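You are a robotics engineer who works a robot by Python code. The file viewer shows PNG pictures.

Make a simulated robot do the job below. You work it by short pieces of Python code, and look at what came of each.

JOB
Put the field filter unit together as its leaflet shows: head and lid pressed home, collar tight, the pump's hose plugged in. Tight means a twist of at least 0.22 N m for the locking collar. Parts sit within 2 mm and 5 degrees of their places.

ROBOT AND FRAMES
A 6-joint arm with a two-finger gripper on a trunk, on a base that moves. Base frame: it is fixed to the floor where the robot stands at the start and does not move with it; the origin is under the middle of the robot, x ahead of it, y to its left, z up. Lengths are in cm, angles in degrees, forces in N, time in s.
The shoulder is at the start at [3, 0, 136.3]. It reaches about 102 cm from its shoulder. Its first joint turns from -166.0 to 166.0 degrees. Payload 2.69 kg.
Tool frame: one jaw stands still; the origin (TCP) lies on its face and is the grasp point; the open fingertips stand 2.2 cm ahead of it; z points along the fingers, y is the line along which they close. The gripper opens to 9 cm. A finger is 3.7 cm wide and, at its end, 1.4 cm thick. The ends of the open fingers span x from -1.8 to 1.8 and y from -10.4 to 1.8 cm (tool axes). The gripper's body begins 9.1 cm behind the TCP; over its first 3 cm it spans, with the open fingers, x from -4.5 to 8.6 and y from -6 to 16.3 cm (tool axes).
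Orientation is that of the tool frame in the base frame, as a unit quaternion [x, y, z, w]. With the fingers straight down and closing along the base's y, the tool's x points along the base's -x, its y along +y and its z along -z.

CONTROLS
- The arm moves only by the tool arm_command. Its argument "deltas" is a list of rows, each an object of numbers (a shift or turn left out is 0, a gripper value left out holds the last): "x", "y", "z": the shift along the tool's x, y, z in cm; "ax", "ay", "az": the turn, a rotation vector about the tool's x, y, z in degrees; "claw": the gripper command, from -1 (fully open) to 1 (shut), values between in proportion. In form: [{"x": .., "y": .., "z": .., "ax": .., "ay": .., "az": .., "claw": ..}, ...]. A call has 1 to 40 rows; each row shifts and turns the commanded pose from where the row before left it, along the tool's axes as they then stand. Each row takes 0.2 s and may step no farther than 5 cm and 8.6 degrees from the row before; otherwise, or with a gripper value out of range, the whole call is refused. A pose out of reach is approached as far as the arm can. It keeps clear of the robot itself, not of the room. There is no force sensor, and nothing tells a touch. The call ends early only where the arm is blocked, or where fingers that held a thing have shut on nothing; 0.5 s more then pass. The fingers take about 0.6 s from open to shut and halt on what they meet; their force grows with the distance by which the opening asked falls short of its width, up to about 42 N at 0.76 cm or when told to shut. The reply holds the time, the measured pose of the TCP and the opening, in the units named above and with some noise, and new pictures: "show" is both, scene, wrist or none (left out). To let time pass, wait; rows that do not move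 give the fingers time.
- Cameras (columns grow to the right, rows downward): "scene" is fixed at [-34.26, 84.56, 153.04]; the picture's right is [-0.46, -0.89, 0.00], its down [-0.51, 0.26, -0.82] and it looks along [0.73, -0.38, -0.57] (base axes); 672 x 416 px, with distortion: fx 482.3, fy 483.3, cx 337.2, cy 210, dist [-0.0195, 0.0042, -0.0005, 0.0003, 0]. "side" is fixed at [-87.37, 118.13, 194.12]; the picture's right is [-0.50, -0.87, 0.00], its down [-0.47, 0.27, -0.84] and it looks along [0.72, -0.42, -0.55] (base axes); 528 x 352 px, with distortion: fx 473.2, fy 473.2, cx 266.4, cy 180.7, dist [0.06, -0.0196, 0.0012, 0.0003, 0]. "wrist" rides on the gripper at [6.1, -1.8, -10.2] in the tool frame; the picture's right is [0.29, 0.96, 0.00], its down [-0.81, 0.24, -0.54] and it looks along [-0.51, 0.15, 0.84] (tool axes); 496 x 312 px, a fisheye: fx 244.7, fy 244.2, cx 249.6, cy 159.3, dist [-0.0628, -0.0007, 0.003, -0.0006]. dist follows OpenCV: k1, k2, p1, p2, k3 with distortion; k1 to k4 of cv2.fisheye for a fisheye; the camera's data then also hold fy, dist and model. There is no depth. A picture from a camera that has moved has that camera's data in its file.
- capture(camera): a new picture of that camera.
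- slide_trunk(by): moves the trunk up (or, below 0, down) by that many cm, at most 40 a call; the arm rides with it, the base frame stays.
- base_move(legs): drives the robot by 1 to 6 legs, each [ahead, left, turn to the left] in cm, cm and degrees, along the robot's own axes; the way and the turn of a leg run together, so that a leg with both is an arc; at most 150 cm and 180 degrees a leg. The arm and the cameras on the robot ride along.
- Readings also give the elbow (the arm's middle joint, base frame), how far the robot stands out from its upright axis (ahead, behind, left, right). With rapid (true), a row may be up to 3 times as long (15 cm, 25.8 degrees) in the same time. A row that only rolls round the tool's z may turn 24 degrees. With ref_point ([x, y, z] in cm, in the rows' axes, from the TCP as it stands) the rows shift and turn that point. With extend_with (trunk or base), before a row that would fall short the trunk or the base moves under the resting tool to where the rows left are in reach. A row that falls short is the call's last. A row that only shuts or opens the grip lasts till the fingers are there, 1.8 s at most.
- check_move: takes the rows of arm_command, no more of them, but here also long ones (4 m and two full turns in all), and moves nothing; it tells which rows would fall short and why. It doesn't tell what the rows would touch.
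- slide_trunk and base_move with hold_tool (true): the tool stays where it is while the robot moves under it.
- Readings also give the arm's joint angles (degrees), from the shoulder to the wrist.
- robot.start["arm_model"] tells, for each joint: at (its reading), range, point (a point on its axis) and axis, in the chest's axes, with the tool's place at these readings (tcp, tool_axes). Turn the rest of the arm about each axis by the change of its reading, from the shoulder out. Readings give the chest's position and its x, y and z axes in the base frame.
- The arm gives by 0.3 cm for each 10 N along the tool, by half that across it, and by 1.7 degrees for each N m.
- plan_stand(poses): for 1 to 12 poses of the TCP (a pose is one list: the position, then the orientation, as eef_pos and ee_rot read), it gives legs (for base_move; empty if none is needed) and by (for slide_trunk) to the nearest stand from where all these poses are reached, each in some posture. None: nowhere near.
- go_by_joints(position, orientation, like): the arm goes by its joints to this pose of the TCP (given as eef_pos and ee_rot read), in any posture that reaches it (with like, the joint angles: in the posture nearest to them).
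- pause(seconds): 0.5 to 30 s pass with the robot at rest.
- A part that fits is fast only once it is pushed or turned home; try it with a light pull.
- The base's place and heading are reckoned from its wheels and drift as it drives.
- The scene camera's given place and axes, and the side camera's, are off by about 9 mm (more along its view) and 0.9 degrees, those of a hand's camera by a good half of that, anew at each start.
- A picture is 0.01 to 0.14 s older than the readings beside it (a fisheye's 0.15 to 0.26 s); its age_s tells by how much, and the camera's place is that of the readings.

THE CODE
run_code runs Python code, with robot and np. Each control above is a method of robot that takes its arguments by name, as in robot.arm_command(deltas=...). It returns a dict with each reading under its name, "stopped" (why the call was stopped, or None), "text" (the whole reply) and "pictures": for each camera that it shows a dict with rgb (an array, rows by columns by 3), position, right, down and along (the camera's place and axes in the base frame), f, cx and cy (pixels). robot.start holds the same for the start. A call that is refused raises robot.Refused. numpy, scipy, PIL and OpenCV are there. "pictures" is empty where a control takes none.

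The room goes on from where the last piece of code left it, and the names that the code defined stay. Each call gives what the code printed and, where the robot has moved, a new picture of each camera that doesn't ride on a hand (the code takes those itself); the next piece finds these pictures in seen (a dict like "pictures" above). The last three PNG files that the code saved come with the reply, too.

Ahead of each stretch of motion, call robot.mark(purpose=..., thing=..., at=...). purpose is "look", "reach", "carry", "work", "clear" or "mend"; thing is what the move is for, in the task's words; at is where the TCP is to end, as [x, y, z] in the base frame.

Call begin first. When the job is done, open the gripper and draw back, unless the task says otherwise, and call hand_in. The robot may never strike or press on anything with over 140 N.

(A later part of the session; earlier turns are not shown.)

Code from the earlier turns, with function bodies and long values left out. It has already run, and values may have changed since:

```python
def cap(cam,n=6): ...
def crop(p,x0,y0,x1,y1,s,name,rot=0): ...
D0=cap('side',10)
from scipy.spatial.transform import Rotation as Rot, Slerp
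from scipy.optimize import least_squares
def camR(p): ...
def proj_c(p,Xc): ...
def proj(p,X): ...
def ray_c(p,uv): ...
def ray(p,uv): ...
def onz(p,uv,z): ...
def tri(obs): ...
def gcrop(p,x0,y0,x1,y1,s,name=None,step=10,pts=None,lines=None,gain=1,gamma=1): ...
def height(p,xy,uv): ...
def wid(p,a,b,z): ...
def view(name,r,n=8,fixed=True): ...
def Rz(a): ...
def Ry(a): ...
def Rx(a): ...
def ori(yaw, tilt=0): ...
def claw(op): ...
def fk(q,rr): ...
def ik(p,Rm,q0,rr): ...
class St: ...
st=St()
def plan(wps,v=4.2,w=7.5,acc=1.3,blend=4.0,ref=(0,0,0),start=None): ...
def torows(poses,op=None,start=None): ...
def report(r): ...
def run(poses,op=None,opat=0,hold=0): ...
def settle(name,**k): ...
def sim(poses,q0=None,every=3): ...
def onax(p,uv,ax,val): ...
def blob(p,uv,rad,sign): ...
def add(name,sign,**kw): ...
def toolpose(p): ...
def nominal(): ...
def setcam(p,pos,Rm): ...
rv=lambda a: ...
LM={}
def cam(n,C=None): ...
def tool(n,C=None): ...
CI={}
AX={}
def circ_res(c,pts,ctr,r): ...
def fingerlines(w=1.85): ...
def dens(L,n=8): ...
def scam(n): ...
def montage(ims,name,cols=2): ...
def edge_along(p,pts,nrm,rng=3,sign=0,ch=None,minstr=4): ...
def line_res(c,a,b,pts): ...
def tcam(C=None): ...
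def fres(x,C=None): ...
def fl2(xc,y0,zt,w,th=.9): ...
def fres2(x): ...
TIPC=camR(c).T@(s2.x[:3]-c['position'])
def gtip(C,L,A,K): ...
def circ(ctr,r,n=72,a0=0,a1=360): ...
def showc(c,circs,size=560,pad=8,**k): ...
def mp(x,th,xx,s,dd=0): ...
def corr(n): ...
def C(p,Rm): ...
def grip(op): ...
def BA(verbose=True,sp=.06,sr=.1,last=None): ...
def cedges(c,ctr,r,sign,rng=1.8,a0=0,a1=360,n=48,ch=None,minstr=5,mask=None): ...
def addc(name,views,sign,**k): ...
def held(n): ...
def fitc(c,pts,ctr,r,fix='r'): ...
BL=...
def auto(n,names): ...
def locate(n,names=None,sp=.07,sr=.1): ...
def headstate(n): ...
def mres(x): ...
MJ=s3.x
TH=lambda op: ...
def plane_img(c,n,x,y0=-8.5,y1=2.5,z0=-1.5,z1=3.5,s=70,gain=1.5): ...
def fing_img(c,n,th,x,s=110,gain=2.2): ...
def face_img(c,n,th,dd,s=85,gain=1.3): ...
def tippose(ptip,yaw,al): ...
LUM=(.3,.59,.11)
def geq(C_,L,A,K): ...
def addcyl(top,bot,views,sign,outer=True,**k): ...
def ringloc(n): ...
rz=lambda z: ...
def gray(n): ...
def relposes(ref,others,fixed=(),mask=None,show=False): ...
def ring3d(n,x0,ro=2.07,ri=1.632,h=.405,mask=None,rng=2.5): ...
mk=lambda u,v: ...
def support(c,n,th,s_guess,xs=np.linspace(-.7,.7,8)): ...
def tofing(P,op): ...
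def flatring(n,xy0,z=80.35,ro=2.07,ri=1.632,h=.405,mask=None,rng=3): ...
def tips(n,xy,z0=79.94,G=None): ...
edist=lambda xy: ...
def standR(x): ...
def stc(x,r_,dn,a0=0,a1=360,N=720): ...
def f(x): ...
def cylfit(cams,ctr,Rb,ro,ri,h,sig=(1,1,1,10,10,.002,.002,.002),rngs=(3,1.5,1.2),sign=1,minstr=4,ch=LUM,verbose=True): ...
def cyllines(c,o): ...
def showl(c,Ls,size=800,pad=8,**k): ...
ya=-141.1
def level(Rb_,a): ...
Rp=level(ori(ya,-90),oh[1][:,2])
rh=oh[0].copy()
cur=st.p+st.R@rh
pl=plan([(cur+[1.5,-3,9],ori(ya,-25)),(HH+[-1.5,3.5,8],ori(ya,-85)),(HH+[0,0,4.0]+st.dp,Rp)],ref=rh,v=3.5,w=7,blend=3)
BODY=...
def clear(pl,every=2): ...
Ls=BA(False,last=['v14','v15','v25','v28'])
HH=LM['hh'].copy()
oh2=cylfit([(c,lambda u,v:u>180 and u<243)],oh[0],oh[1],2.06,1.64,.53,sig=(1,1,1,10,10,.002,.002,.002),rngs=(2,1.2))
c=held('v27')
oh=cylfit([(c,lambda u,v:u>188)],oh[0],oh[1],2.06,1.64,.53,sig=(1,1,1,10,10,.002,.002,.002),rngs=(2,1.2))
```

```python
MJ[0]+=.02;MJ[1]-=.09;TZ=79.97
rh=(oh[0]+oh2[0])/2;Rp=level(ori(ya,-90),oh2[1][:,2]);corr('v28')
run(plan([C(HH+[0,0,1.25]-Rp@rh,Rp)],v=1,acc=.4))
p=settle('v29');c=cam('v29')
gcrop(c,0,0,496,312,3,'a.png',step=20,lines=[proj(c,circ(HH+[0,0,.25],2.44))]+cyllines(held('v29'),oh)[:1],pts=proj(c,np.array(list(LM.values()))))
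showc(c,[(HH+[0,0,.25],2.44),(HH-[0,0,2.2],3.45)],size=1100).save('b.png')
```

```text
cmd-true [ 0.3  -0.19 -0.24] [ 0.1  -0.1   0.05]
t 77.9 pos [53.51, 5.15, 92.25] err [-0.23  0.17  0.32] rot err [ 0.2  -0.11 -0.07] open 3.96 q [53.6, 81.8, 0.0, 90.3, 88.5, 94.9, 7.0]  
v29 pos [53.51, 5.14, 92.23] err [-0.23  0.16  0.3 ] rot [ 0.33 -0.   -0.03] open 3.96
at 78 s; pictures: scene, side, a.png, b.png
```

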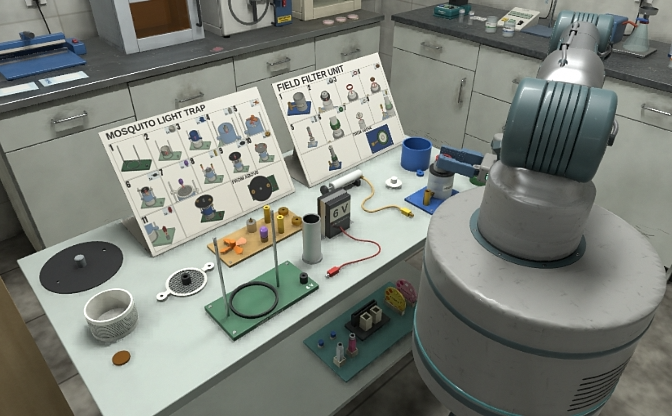

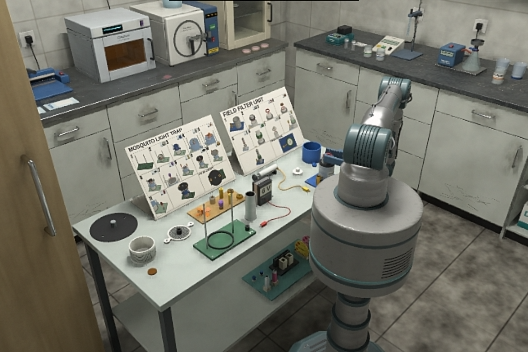

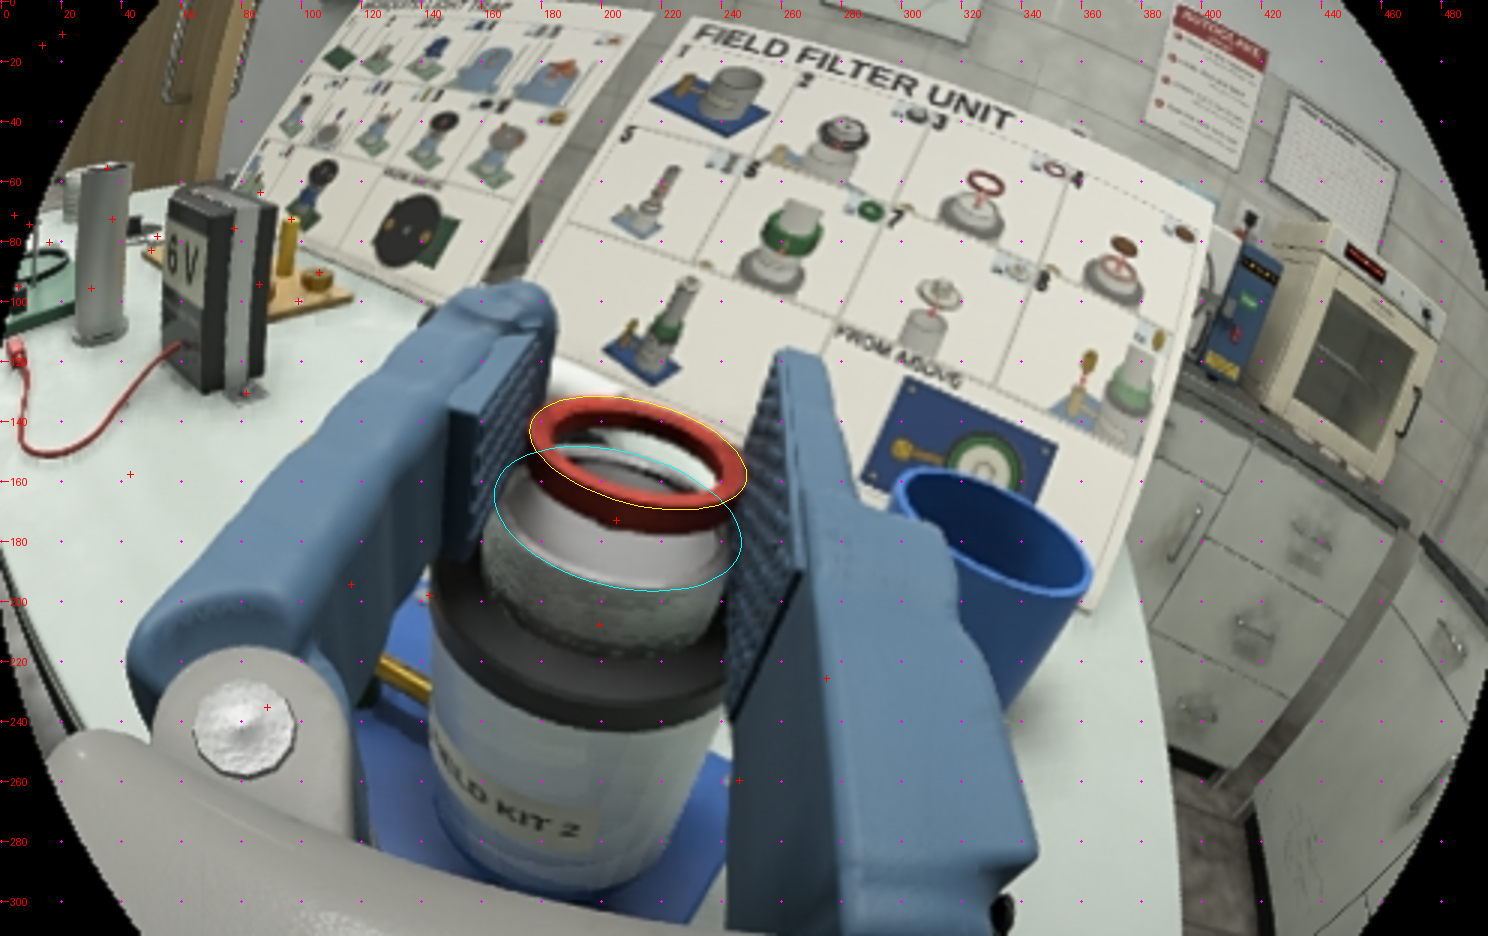

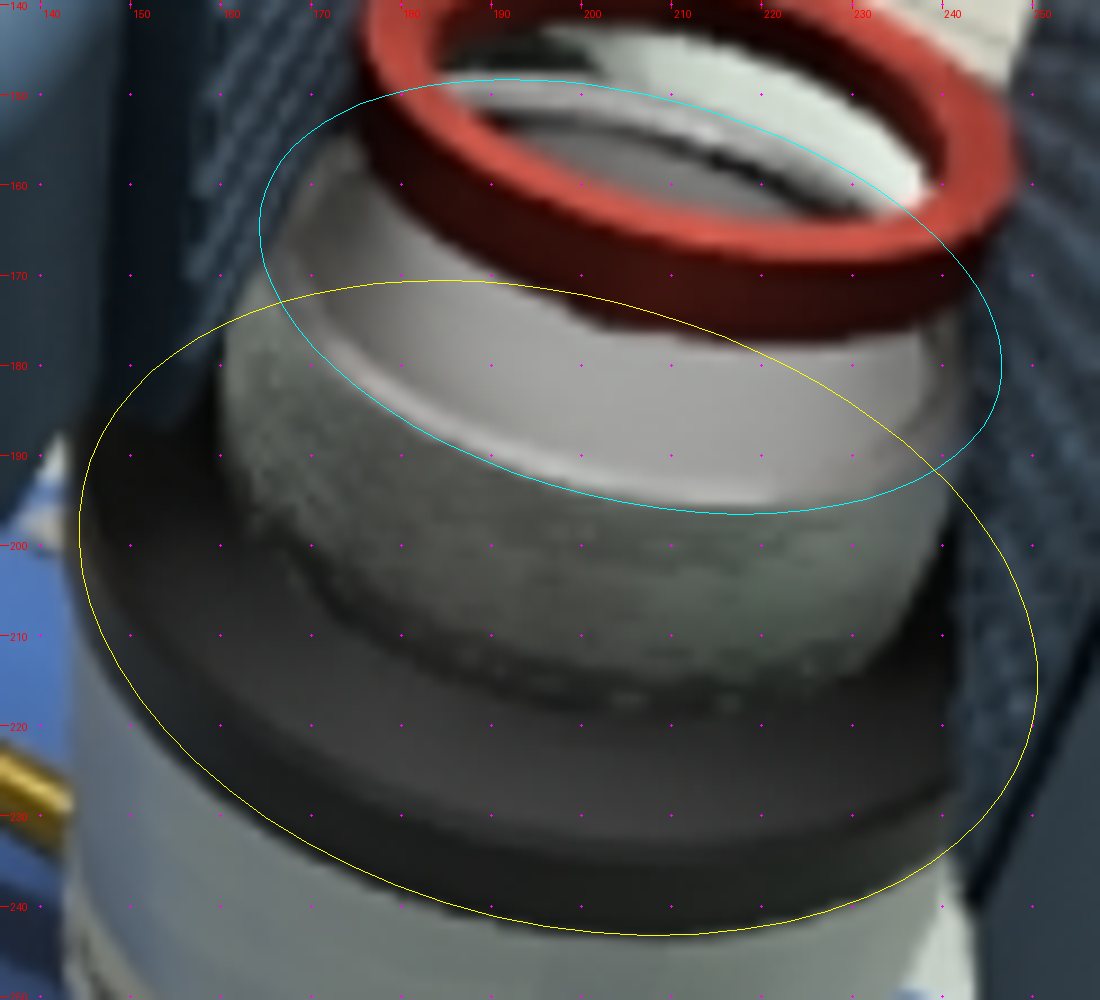

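```python
AX['head']=HH[:2].copy()
def calc(name,v,z,r_,sign,**k):
    c=cam(v);e=cedges(c,np.r_[AX['head'],z],r_,sign,ch=LUM,**k)
    s=least_squares(lambda x:np.r_[circ_res(c,e,np.r_[AX['head'],x[0]],x[1]),(x[1]-r_)*10],[z,r_],loss='soft_l1',f_scale=.3);CI[name]=('head',*s.x);print(name,s.x-[HH[2],0],len(e),np.std(s.fun))
calc('hrim','v28',HH[2]+.25,2.44,1,a0=-10,a1=90);calc('hfloor','v28',HH[2],2.1,-1,a0=-10,a1=90);calc('hfl','v28',HH[2]-2.2,3.45,1,a0=150,a1=280)
def ringoff(n):
    addc('hrim',[n],1,ch=LUM,a0=-5,a1=35,n=20);addc('hfloor',[n],-1,ch=LUM,a0=12,a1=55,n=20);addc('hfl',[n],1,ch=LUM,a0=150,a1=262)
    t,Rm=locate(n);x=t+Rm@rh-HH;print('ring-head',np.round(x,2),'along fingers, across',np.round(Rz(39).T@x,2),'axis',np.round(np.degrees(Rm@oh2[1][:,2])[:2],1));return x
add('nut2',-1,v29=(106.2,90,0));add('batscr',1,v29=(82,130,0))
x=ringoff('v29');corr('v29')
```

```text
hrim [0.2755 2.4236] 44 0.3860035584174505
hfloor [-0.0163  2.0977] 49 0.09384725560882945
hfl [-2.2342  3.4846] 49 0.17805002125173114
v29 loc [ 0.05 -0.07  0.02 -0.07  0.    0.08] res [('nut2', [-0.3, -0.1]), ('batscr', [-0.4, 0.5])]
ring-head [ 0.15 -0.07  1.38] along fingers, across [ 0.07 -0.15  1.38] axis [-0.  -0.3]
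cmd-true [ 0.14 -0.11 -0.36] [-0.24 -0.05 -0.03]
at 78 s; pictures: none, as the robot has not moved
```

```python
run([(st.p+[-x[0],-x[1],.08],st.R)])
p=settle('v30');x=ringoff('v30')
```

```text
t 78.9 pos [53.46, 5.13, 92.27] err [-0.13  0.07  0.26] rot err [0.22 0.07 0.01] open 3.96 q [53.7, 81.7, 0.0, 90.4, 88.5, 94.9, 7.1]  
v30 pos [53.51, 5.11, 92.22] err [-0.08  0.05  0.21] rot [ 0.26  0.05 -0.06] open 3.96
v30 loc [ 0.   -0.1   0.03 -0.02 -0.    0.  ] res []
ring-head [ 0.09 -0.07  1.39] along fingers, across [ 0.03 -0.11  1.39] axis [-0.1 -0.2]
at 79 s; pictures: scene, side
```

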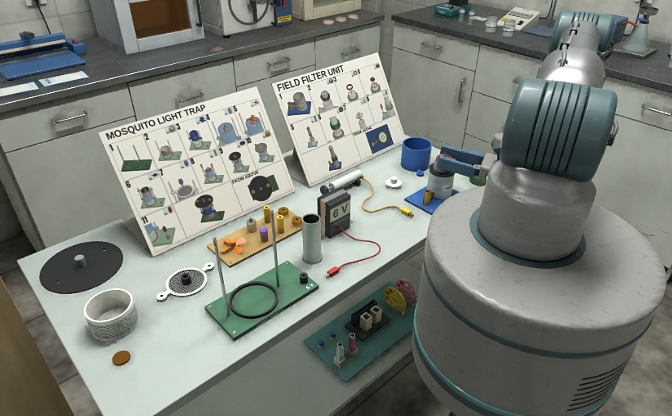

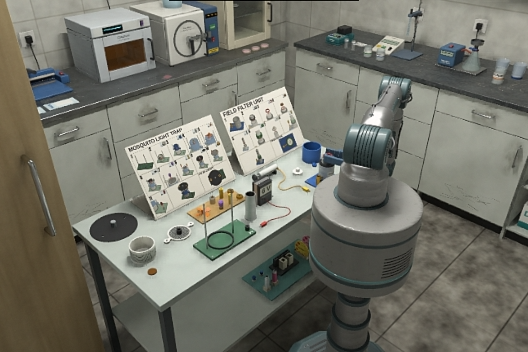

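```python
run([(st.p+[-.01,.03,.08],st.R)])
p=settle('v31',fixed=False);x=ringoff('v31')
if np.linalg.norm(x[:2])<.12:
    grip(4.3)
    p=settle('v32');c=cam('v32')
    showc(c,[(HH+[0,0,.25],2.44)],size=1100,pad=30).save('b.png')
```

```text
t 79.7 pos [53.52, 5.1, 92.22] err [-0.06  0.01  0.13] rot err [0.07 0.01 0.  ] open 3.96 q [53.7, 81.6, 0.0, 90.5, 88.5, 94.8, 6.9]  
v31 pos [53.52, 5.1, 92.22] err [-0.06  0.01  0.13] rot [ 0.26  0.04 -0.05] open 3.96
v31 loc [-0.   -0.09  0.03 -0.01 -0.01  0.  ] res []
ring-head [ 0.1  -0.06  1.39] along fingers, across [ 0.03 -0.11  1.39] axis [-0.1 -0.3]
t 81.1 pos [53.49, 5.12, 92.22] err [-0.09  0.03  0.13] rot err [-0.05 -0.37 -0.09] open 4.26 q [53.7, 81.7, 0.0, 90.4, 88.5, 95.0, 6.5]  
v32 pos [53.49, 5.13, 92.22] err [-0.09  0.04  0.13] rot [ 0.07 -0.39 -0.09] open 4.26
at 82 s; pictures: scene, side, b.png
```

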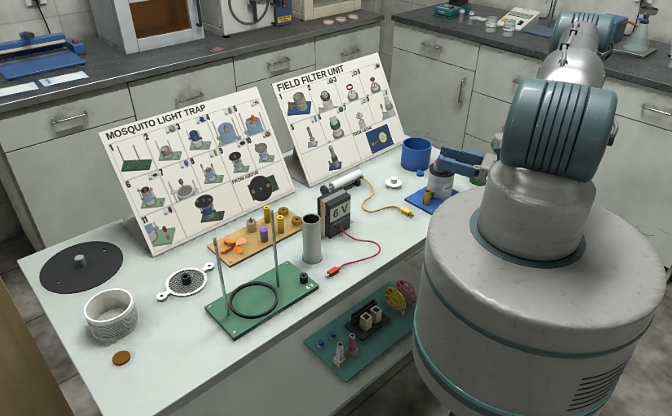

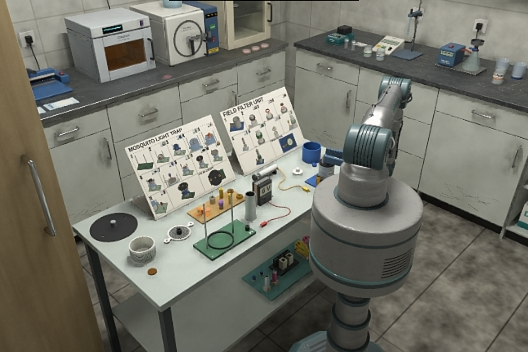

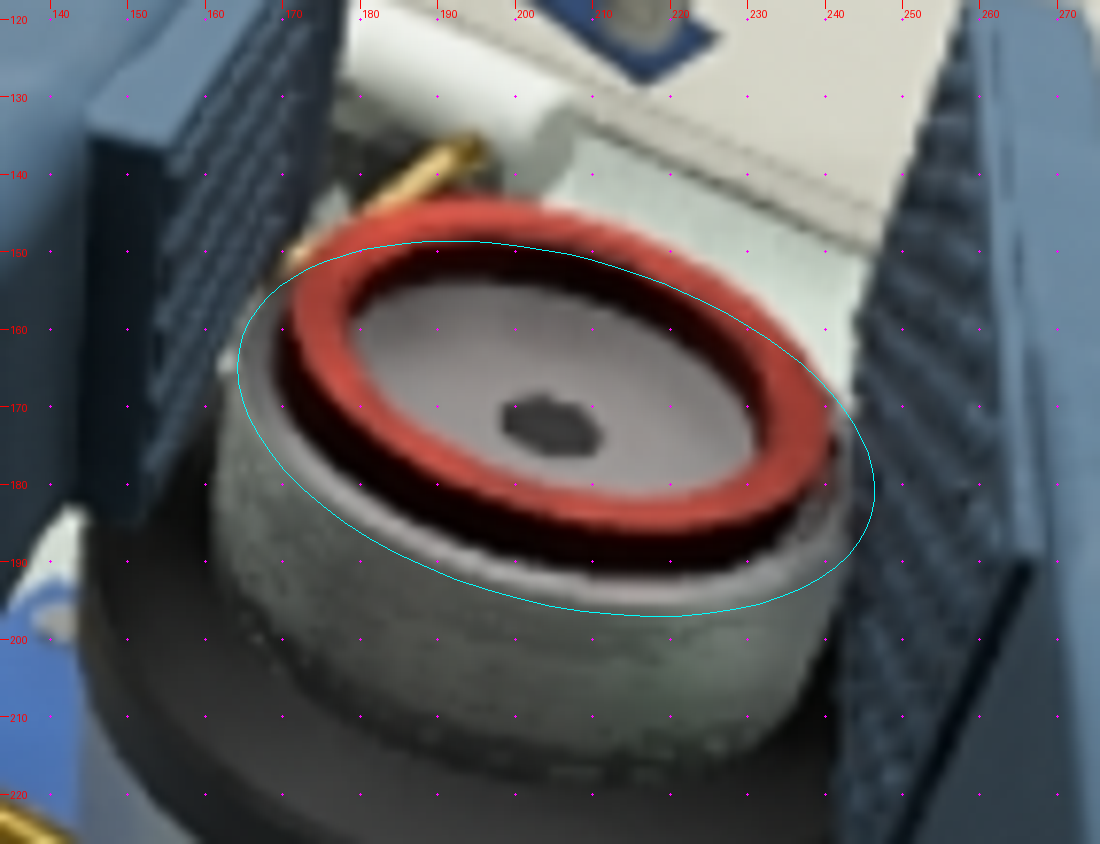

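```python
add('hh',-1,v32=(204.7,172.6,8));addc('hfl',['v32'],1,ch=LUM,a0=150,a1=262);locate('v32');c=cam('v32')
RED=(1,-.8,0)
o=cylfit([(c,None)],HH+[0,0,.35],np.eye(3),2.06,1.64,.53,sig=(1,1,1,10,10,.002,.002,.002),rngs=(2.5,1.5,1.2),ch=(0,1,0))
print(o[0]-HH,Rz(39).T@(o[0]-HH),np.degrees(Rz(39).T@o[1][:,2]))
montage([showl(c,cyllines(c,o),pad=12),showl(c,cyllines(c,(HH+[0,0,.25],np.eye(3),2.06,1.64,.53)),pad=12)],'a.png')
```

```text
v32 loc [-0.04 -0.06  0.   -0.    0.    0.  ] res [('hh', [0.1, -0.1])]
centre [52.66  7.17 90.64] axis [-0.013 -0.052  0.999] rot [ 3.  -0.8] ro ri h [2.059 1.645 0.51 ] rms 0.64 157 sd [0.03 0.02 0.02 0.28 0.22 0.   0.01 0.01]
[-0.0174  0.0523  0.4186] [0.0195 0.0516 0.4186] [-2.4689 -1.8218 57.2136]
at 82 s; pictures: a.png
```

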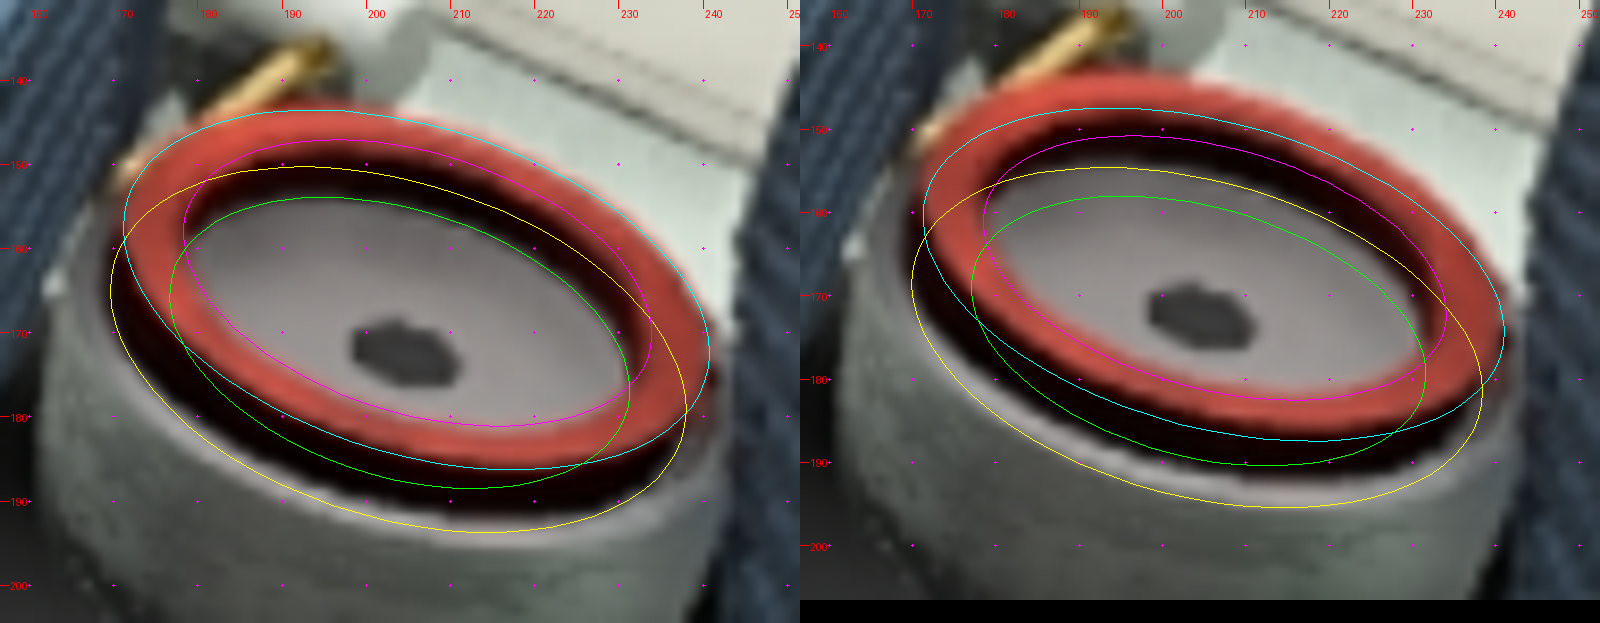

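```python
def topfit(c,ctr,arcs,Rb=np.eye(3),rngs=(2.5,1.5,1.2),sig=(1,1,1,10,10)):
    """arcs: (dz, r, a0, a1, sign, channel)"""
    x=np.zeros(5)
    def fr(x):
        Rr=Rb@rv([x[3],x[4],0]);return setcam(c,Rr.T@(c['position']-ctr-x[:3]),Rr.T@camR(c))
    for rng in rngs:
        E=[(cedges(fr(x),np.array([0,0,dz]),r_,sg,rng,a0,a1,int((a1-a0)/3),ch,3),dz,r_) for dz,r_,a0,a1,sg,ch in arcs];E=[e for e in E if len(e[0])]
        s=least_squares(lambda x:np.concatenate([circ_res(fr(x),e,np.array([0,0,dz]),r_)/.4 for e,dz,r_ in E]+[x/np.array(sig)]),x,loss='soft_l1');x=s.x
    Rr=Rb@rv([x[3],x[4],0]);print('top-HH',np.round(ctr+x[:3]-HH,2),'normal deg',np.round(np.degrees(Rr[:2,2]),1),'rms %.2f'%(np.std(s.fun)*.4),[len(e[0]) for e in E],'sd',np.round(np.sqrt(np.diag(np.linalg.inv(s.jac.T@s.jac))),2))
    return ctr+x[:3],Rr
def rarcs(az): return [(0,2.06,az-70,az+70,-1,LUM),(0,2.06,az+180-60,az+180+40,1,LUM),(0,1.64,az+180-80,az+180+80,1,LUM),(0,1.64,az-60,az+60,-1,LUM),(-.52,1.64,az+180-60,az+180+60,-1,LUM)]
tc,Rr=topfit(c,o[0]+[0,0,.26],rarcs(219),o[1])
showl(c,cyllines(c,(tc-Rr[:,2]*.26,Rr,2.06,1.64,.52)),pad=12,size=1100).save('a.png')
t,Rm=tool('v32');BC=mp(MJ,TH(4.26),-1.8,9.15,-.63);print('bulge end',t+Rm@BC-HH,'fixed pad corner',t+Rm@[-1.48,0,2.1]-HH)
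```

```text
top-HH [0.26 0.26 0.45] normal deg [-1.5 -3.6] rms 0.53 [47, 26, 53, 41, 41] sd [0.04 0.03 0.03 0.22 0.2 ]
bulge end [-1.6447  2.5319  0.263 ] fixed pad corner [ 2.5698 -0.6334  0.7928]
at 82 s; pictures: a.png
```

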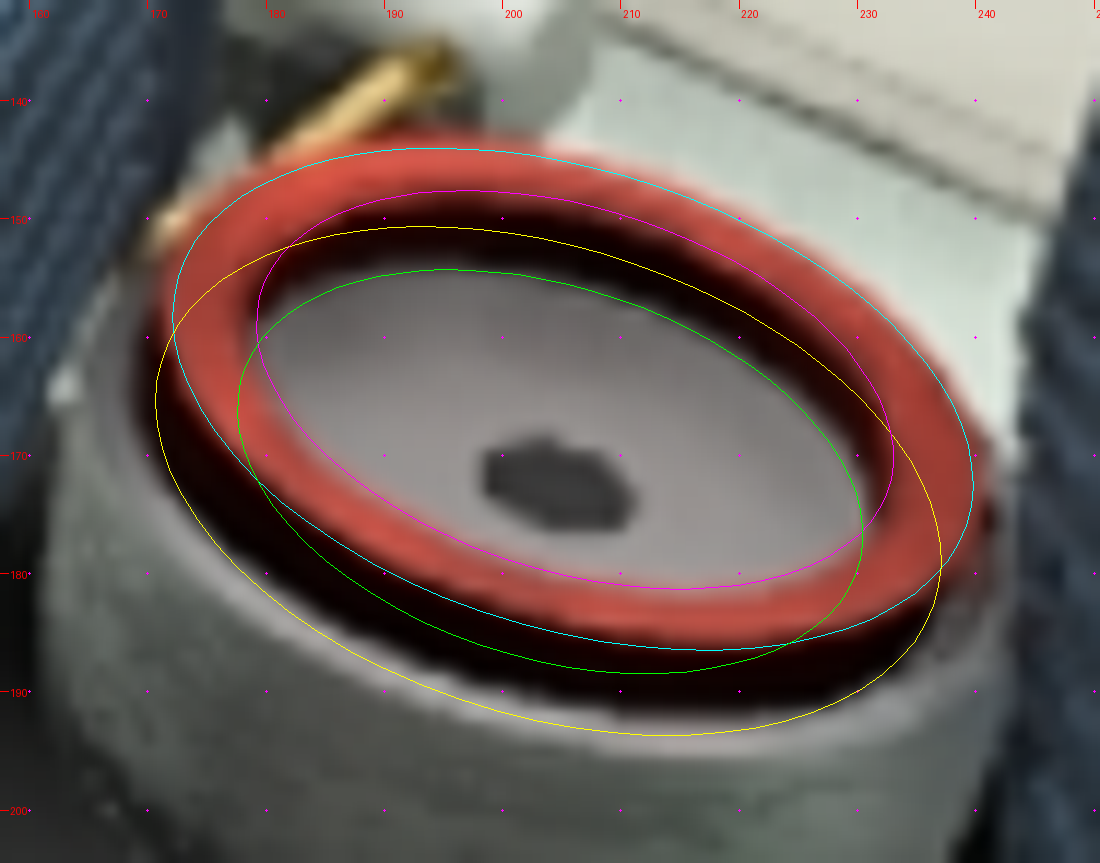

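```python
TIP=np.array([0.0,0.05,2.1])
yr=-22;Gr=ori(yr);st.dp=np.array([.17,-.1,-.12]);st.dR=np.eye(3)
robot.mark(purpose='mend',thing='red sealing ring',at=tippose(HH+Gr@[0,2.05,0]+[0,0,.3],yr,0)[0].tolist())
ref=np.array([0,-2.0,1.0]);cur=st.p+st.R@ref
e=C(*tippose(HH+Gr@[0,2.6,0]+[0,0,2.2],yr,0))
pl=plan([(cur+[0,0,2.5],st.R),(HH+[0,0,6],ori(-95,-45)),(HH+[0,0,5.5],ori(-35,-4)),(e[0]+e[1]@ref,e[1])],ref=ref,v=2.5,w=8,acc=.8,blend=1.5)
sim(pl);print(robot.check_move(deltas=torows(pl))['text']);clear(pl,3)
run(pl,op=5.2,opat=3)
p=settle('v33');c=cam('v33')
gcrop(c,100,0,350,200,6,'a.png',step=20,pts=proj(c,np.array(list(LM.values()))))
```

```text
0 [53.6  5.1 92.6] [53. 82. 90. 89. 95.  8.] 0.0
3 [53.8  5.2 95.1] [53. 75. 91. 80. 88. 11.] 0.0
6 [54.2  5.5 96.1] [49. 67. 87. 62. 78. 19.] 0.0
9 [54.6  6.1 96.8] [43. 62. 83. 43. 72. 28.] 0.0
12 [54.7  6.9 97. ] [37. 58. 84. 29. 66. 24.] 0.0
15 [54.5  7.7 97. ] [31. 53. 90. 18. 55. 16.] 0.0
18 [54.1  8.5 96.8] [26. 48. 99.  6. 40. 10.] 0.0
21 [53.8  9.3 94.7] [ 24.  47. 105.  -0.  28.   0.] 0.0
22 [53.8  9.4 94.4] [ 24.  47. 105.  -0.  27.  -1.] 0.0
every row is in reach
0 lowest body point [31.8 -4.9 84.6] min dist to robot axis 45.8
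3 lowest body point [33.2 -8.7 90.6] min dist to robot axis 48.6
6 lowest body point [44.5 -1.  94.8] min dist to robot axis 51.3
9 lowest body point [47.  -2.7 99. ] min dist to robot axis 53.0
12 lowest body point [ 49.9  -3.  101.4] min dist to robot axis 53.0
15 lowest body point [ 52.5  -2.  103.3] min dist to robot axis 51.3
18 lowest body point [ 54.3   0.1 105.1] min dist to robot axis 48.5
21 lowest body point [ 55.6   2.  103.7] min dist to robot axis 47.1
22 lowest body point [ 55.7   2.1 103.5] min dist to robot axis 47.1
t 86.6 pos [53.59, 9.56, 94.62] err [-0.22  0.18  0.22] rot err [ 0.16 -0.38  0.32] open 5.15 q [23.8, 46.3, 0.0, 107.2, 0.5, 26.1, -2.1]  
v33 pos [53.64, 9.58, 94.59] err [-0.17  0.2   0.19] rot [ 0.22 -0.32  0.15] open 5.15
at 87 s; pictures: scene, side, a.png
```

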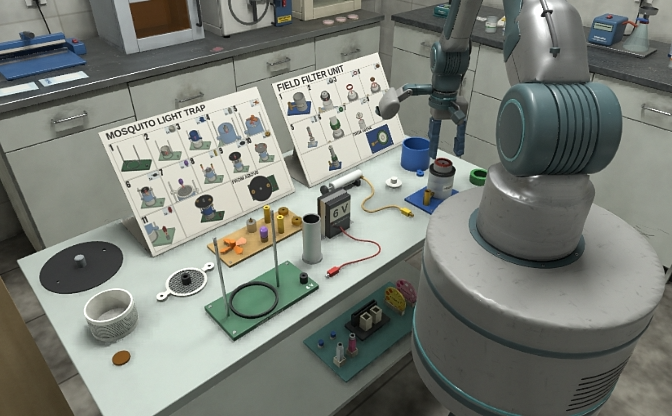

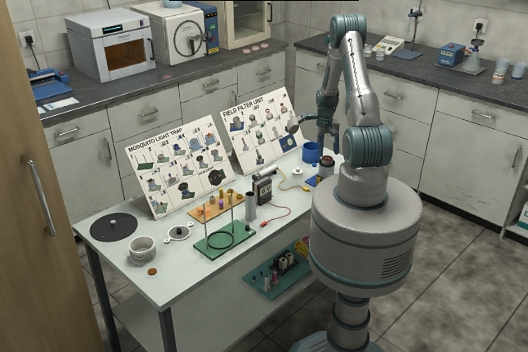

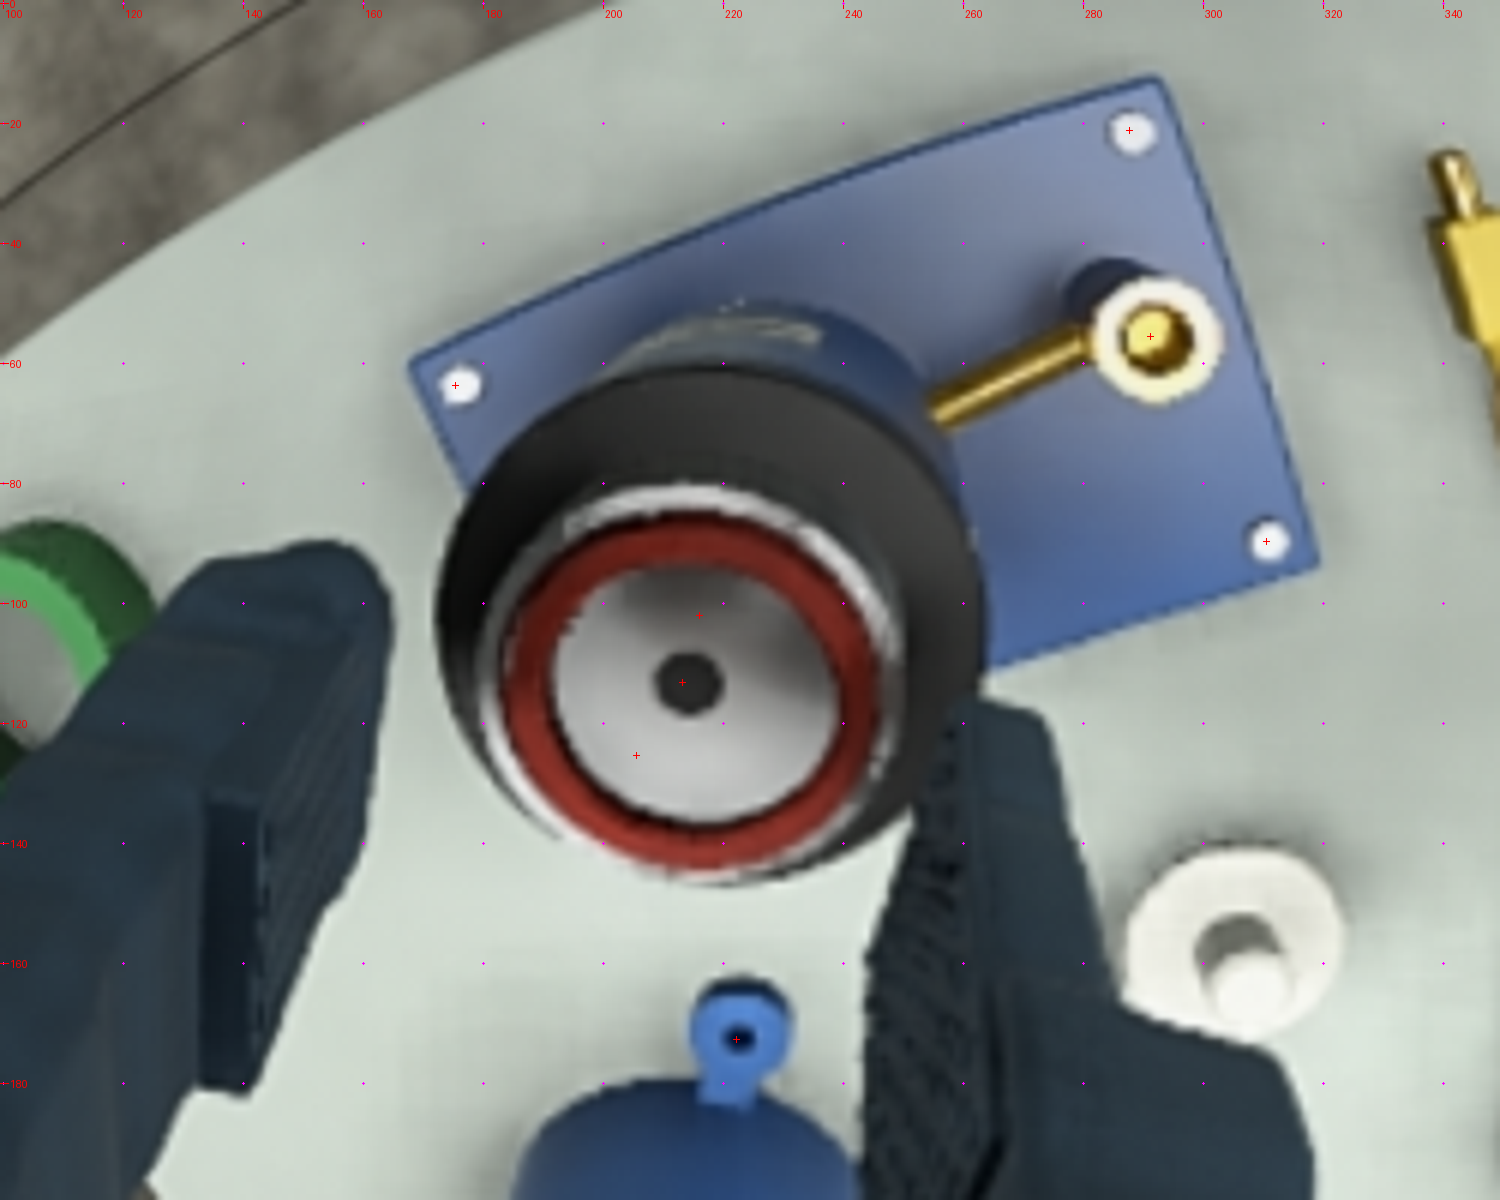

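```python
BL['hh']=(-1,.55)
t,Rm=locate('v33',['bLN','bRN','bLF','ear','hh']);c=cam('v33')
def mfit(views,ctr,Rb=np.eye(3),rngs=(2.5,1.5,1.2),sig=(1,1,1,10,10),ref=None):
    x=np.zeros(5)
    def fr(c,x):
        Rr=Rb@rv([x[3],x[4],0]);return setcam(c,Rr.T@(c['position']-ctr-x[:3]),Rr.T@camR(c))
    for rng in rngs:
        E=[(c,cedges(fr(c,x),np.array([0,0,dz]),r_,sg,rng,a0,a1,int((a1-a0)/3),ch,3),dz,r_) for c,arcs in views for dz,r_,a0,a1,sg,ch in arcs];n_=[len(e[1]) for e in E];E=[e for e in E if len(e[1])]
        s=least_squares(lambda x:np.concatenate([circ_res(fr(c,x),e,np.array([0,0,dz]),r_)/.4 for c,e,dz,r_ in E]+[x/np.array(sig)]),x,loss='soft_l1');x=s.x
    Rr=Rb@rv([x[3],x[4],0]);print('centre-ref',np.round(ctr+x[:3]-(HH if ref is None else ref),2),'normal deg',np.round(np.degrees(Rr[:2,2]),1),'rms %.2f'%(np.std(s.fun)*.4),n_,'sd',np.round(np.sqrt(np.diag(np.linalg.inv(s.jac.T@s.jac))),2))
    return ctr+x[:3],Rr
def tarcs(c):
    d=c['position']-HH;az=np.degrees(np.arctan2(d[1],d[0]));return [(0,2.06,az+80,az+280,1,LUM),(0,1.64,az-70,az+70,-1,LUM),(-.52,1.64,az+85,az+275,-1,LUM)]
tc,Rr=mfit([(cam('v32'),rarcs(219)),(c,tarcs(c))],o[0]+[0,0,.26],o[1])
print(Gr.T@(tc-HH),Gr.T@(t+Rm@TIP-HH));corr('v33')
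showl(c,cyllines(c,(tc-Rr[:,2]*.26,Rr,2.06,1.64,.52)),pad=12,size=1000).save('a.png')
```

```text
v33 loc [-0.03 -0.07  0.05 -0.03  0.05  0.03] res [('bLN', [-0.0, -0.1]), ('bRN', [-0.1, -0.0]), ('bLF', [-0.0, 0.0]), ('ear', [0.0, 0.0]), ('hh', [-0.0, 0.1])]
centre-ref [0.04 0.05 0.63] normal deg [-1.1 -2.3] rms 0.46 [47, 26, 37, 41, 40, 57, 38, 64] sd [0.   0.   0.   0.16 0.13]
[-0.0185  0.0586 -0.6323] [ 0.0051  2.5566 -2.3054]
cmd-true [ 0.2  -0.06 -0.23] [-0.17  0.25 -0.21]
at 87 s; pictures: a.png
```

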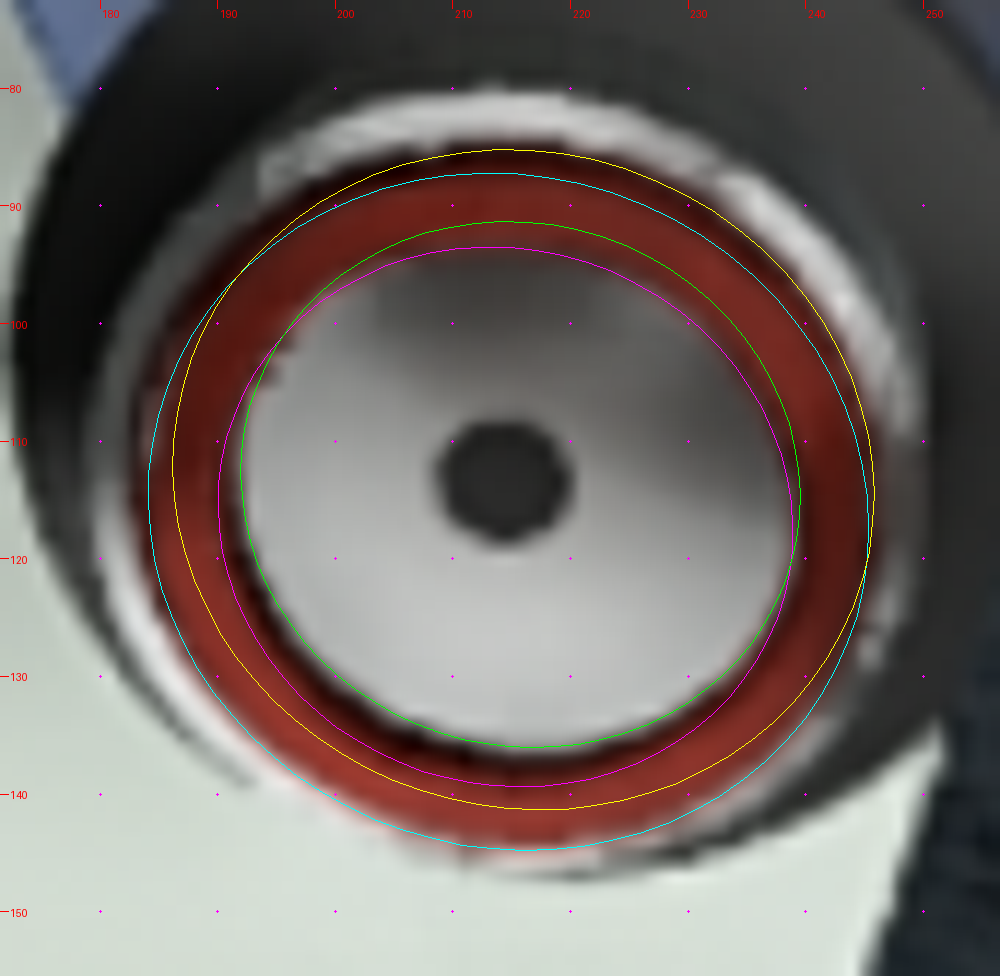

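```python
T_=lambda y,z:C(*tippose(HH+Gr@[0,y,0]+[0,0,z],yr,0))
run(plan([T_(2.4,.55)],v=.8,acc=.5)+[T_(2.25,.52),T_(2.1,.46),T_(1.97,.36)])
p=settle('v34');t,Rm=locate('v34',['bLN','bRN','bLF','ear','hh']);c=cam('v34');print('tip',Gr.T@(t+Rm@TIP-HH),st.p-t)
tc,Rr=mfit([(c,[a for a in tarcs(c)[1:]])],HH+[0,0,.56],sig=(.03,.03,1,10,10))
tc0,Rr0=mfit([(cam('v33'),[a for a in tarcs(cam('v33'))[1:]])],HH+[0,0,.56],sig=(.03,.03,1,10,10))
showl(c,cyllines(c,(HH+[0,0,.265],np.eye(3),2.06,1.64,.53)),pad=12,size=1000).save('a.png')
```

```text
t 88.8 pos [53.62, 9.09, 92.75] err [0.02 0.24 0.3 ] rot err [ 0.03 -0.34 -0.16] open 5.15 q [24.0, 48.8, 0.0, 106.2, -0.4, 24.8, -0.9]  
v34 pos [53.62, 9.06, 92.75] err [0.02 0.21 0.3 ] rot [ 0.03 -0.21 -0.13] open 5.15
v34 loc [-0.    0.04 -0.05  0.04  0.06  0.  ] res [('bLN', [0.0, 0.0]), ('bRN', [0.1, -0.0]), ('bLF', [-0.0, -0.1]), ('ear', [0.0, -0.2]), ('hh', [-0.0, 0.1])]
tip [-0.1264  2.1845 -0.392 ] [ 0.0014 -0.2107 -0.2572]
centre-ref [0.03 0.02 0.54] normal deg [-1.7 -0.7] rms 0.24 [32, 64] sd [0.02 0.01 0.05 0.47 0.44]
centre-ref [0.02 0.04 0.67] normal deg [-1.6 -2.9] rms 0.26 [38, 64] sd [0.02 0.01 0.05 0.46 0.56]
at 89 s; pictures: scene, side, a.png
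```

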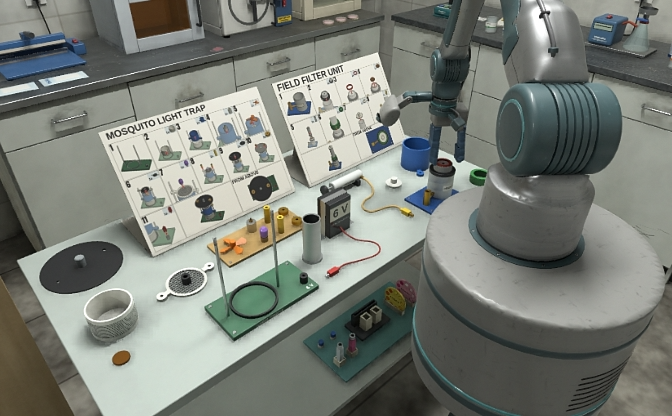

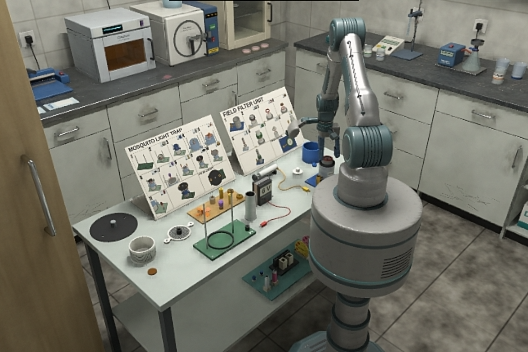

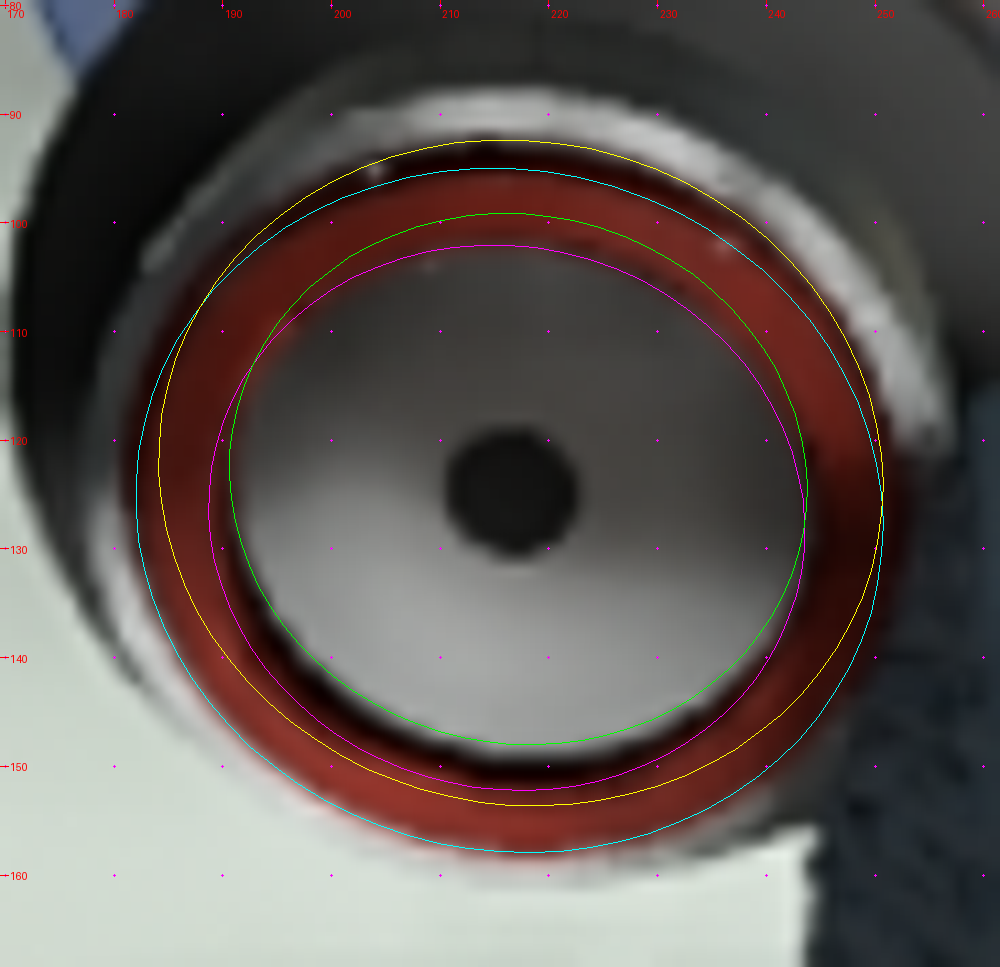

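```python
print('cabinet floor pts',onz(cam('v5'),[(322,176),(358,203),(385,262),(395,305)],0),onz(cam('v4'),[(333,212),(360,188),(385,210),(405,290)],0))
print('scene door edge',[onz(cam('S'),(0,314),z) for z in (0,80)],[onz(cam('S'),(75,415),z) for z in (0,80)])
for k in ('disc','rod1','rod2','cornerL','corner','tubetop'):print(k,LM[k])
A0,A1=LM['corner'].copy(),LM['cornerL'].copy();ed=(A1-A0)[:2];ed/=np.linalg.norm(ed);en=np.array([ed[1],-ed[0]])
for n in ['v4','v5','v6','S']:
    c=cam(n);out=[]
    for s0 in (4,8,12,16,20):
        X=np.array([np.r_[A1[:2]+en*s_,TZ] for s_ in np.linspace(s0-1.5,s0+1.5,5)]);q=proj(c,X)
        if q.min()<4 or q[:,0].max()>c['rgb'].shape[1]-5 or q[:,1].max()>c['rgb'].shape[0]-5:continue
        N=proj(c,X-np.r_[ed*.1,0])-q;N/=np.linalg.norm(N,axis=1)[:,None];e,ok=edge_along(c,q,N,4,1,LUM,10)
        if ok.sum()>2:out.append((s0,round(float(np.median((np.atleast_2d(onz(c,e[ok],TZ))[:,:2]-A1[:2])@ed)),2)))
    print(n,out)
print((LM['disc']-A1)[:2]@ed,(LM['disc']-A1)[:2]@en)
o=cylfit([(cam('v4'),None),(cam('S'),None)],LM['disc'],np.eye(3),1.58,0,.35,sig=(1,1,1,.01,.01,.2,.001,.3),rngs=(1.5,1.2))
dc=np.r_[o[0][:2],TZ];yd=207;Gd=ori(yd)
e=C(*tippose(dc+Gd@[0,2.1,0]+[0,0,8],yd,0))
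p0=st.p+Gr@[0,.5,0]
pl=plan([(p0+[0,0,.3],st.R),(p0+[0,0,5],st.R),((48,32,107),ori(60)),((38,72,108),ori(170)),(np.r_[e[0][:2],105],Gd),e],v=4.2,w=8.3,acc=1.0,blend=3)
print(len(pl));sim(pl,every=4);print(robot.check_move(deltas=torows(pl)[:40])['text'])
```

```text
cabinet floor pts [[ 44.3233 165.4655   0.    ]
 [ 34.9339 201.1151   0.    ]
 [ 39.3202 303.0274   0.    ]
 [ 57.0705 491.1488   0.    ]] [[ 68.3628 189.9103   0.    ]
 [ 42.3547 184.0457  -0.    ]
 [ 34.7969 222.8965   0.    ]
 [ 61.5965 461.2981   0.    ]]
scene door edge [array([154.8052, 145.4244,   0.    ]), array([ 56.5399, 113.397 ,  80.    ])] [array([ 90.4831, 119.9168,   0.    ]), array([ 25.7225, 101.176 ,  80.    ])]
disc [34.1809 92.8363 80.1847]
rod1 [ 34.6914  72.3768 100.765 ]
rod2 [ 37.9247  60.4122 100.8777]
cornerL [18.3948 95.5745 79.9011]
corner [ 49.6234 -16.9801  79.7767]
tubetop [44.4149 49.5118 91.095 ]
v4 [(4, 0.05), (12, 0.08), (16, 0.02), (20, 0.06)]
v5 [(4, -0.06), (12, -0.05)]
v6 [(12, -0.01)]
S [(8, 0.02), (12, -0.02), (16, -0.0), (20, 0.03)]
-6.858963331594079 14.47943784716327
centre [34.18 92.82 80.3 ] axis [-0.  0.  1.] rot [-0. -0.] ro ri h [1.56 0.   0.37] rms 0.11 182 sd [0.02 0.01 0.02 0.01 0.01 0.02 0.   0.06]
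37
0 [53.7  9.2 92.8] [ 24.  50. 105.  -1.  26.  -1.] 0.0
4 [52.8 13.2 99.1] [ 20.  40. 111.  -0.  29. -11.] 0.0
8 [ 50.5  22.3 102.9] [ 10.  32. 119.  -0.  29. -35.] 0.0
12 [ 48.2  31.4 106.7] [ -1.  25. 124.   0.  31. -56.] 0.0
16 [ 45.2  43.1 107.3] [-17.  23. 126.   0.  31. -73.] 0.0
20 [ 42.2  55.  107.6] [-33.  25. 121.   0.  34. -90.] 0.0
24 [ 39.3  67.  107.9] [ -46.   30.  111.    0.   39. -109.] 0.0
28 [ 36.7  81.4 106.5] [ -58.   42.   91.    0.   47. -130.] 0.0
32 [35.3 90.9 98.2] [ -63.   58.   72.    0.   50. -144.] 0.0
36 [35.3 90.9 89.8] [ -63.   67.   69.    0.   45. -144.] 0.0
every row is in reach
at 89 s; pictures: scene, side
```

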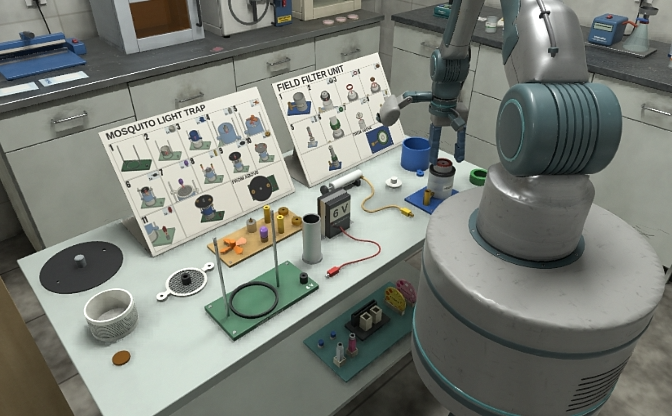

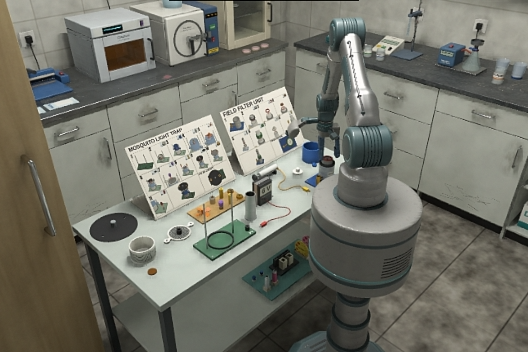

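```python
def azs(c,pts):
    v=ray(c,pts);return np.round(c['position'][:2],1),np.round(np.degrees(np.arctan2(v[:,1],v[:,0])),1),np.round(np.degrees(np.arcsin(v[:,2])),1)
print(azs(cam('S'),[(20,314),(66,400)]),azs(D0,[(12,5),(108,345)]))
montage([gcrop(cam('v4'),280,150,496,312,4,gamma=.6,step=20),gcrop(cam('v3'),380,130,496,312,3.5,gamma=.6,step=20),gcrop(D0,0,0,260,352,2,gamma=.7,step=40),gcrop(cam('v5'),190,150,420,312,3.8,gamma=.6,step=20)],'a.png')
```

```text
(array([-33.8,  83.9]), array([16.2, 16.2]), array([-38.6, -48.2])) (array([-87.4, 118.1]), array([-3., -3.]), array([-11.8, -48.9]))
at 89 s; pictures: a.png
```

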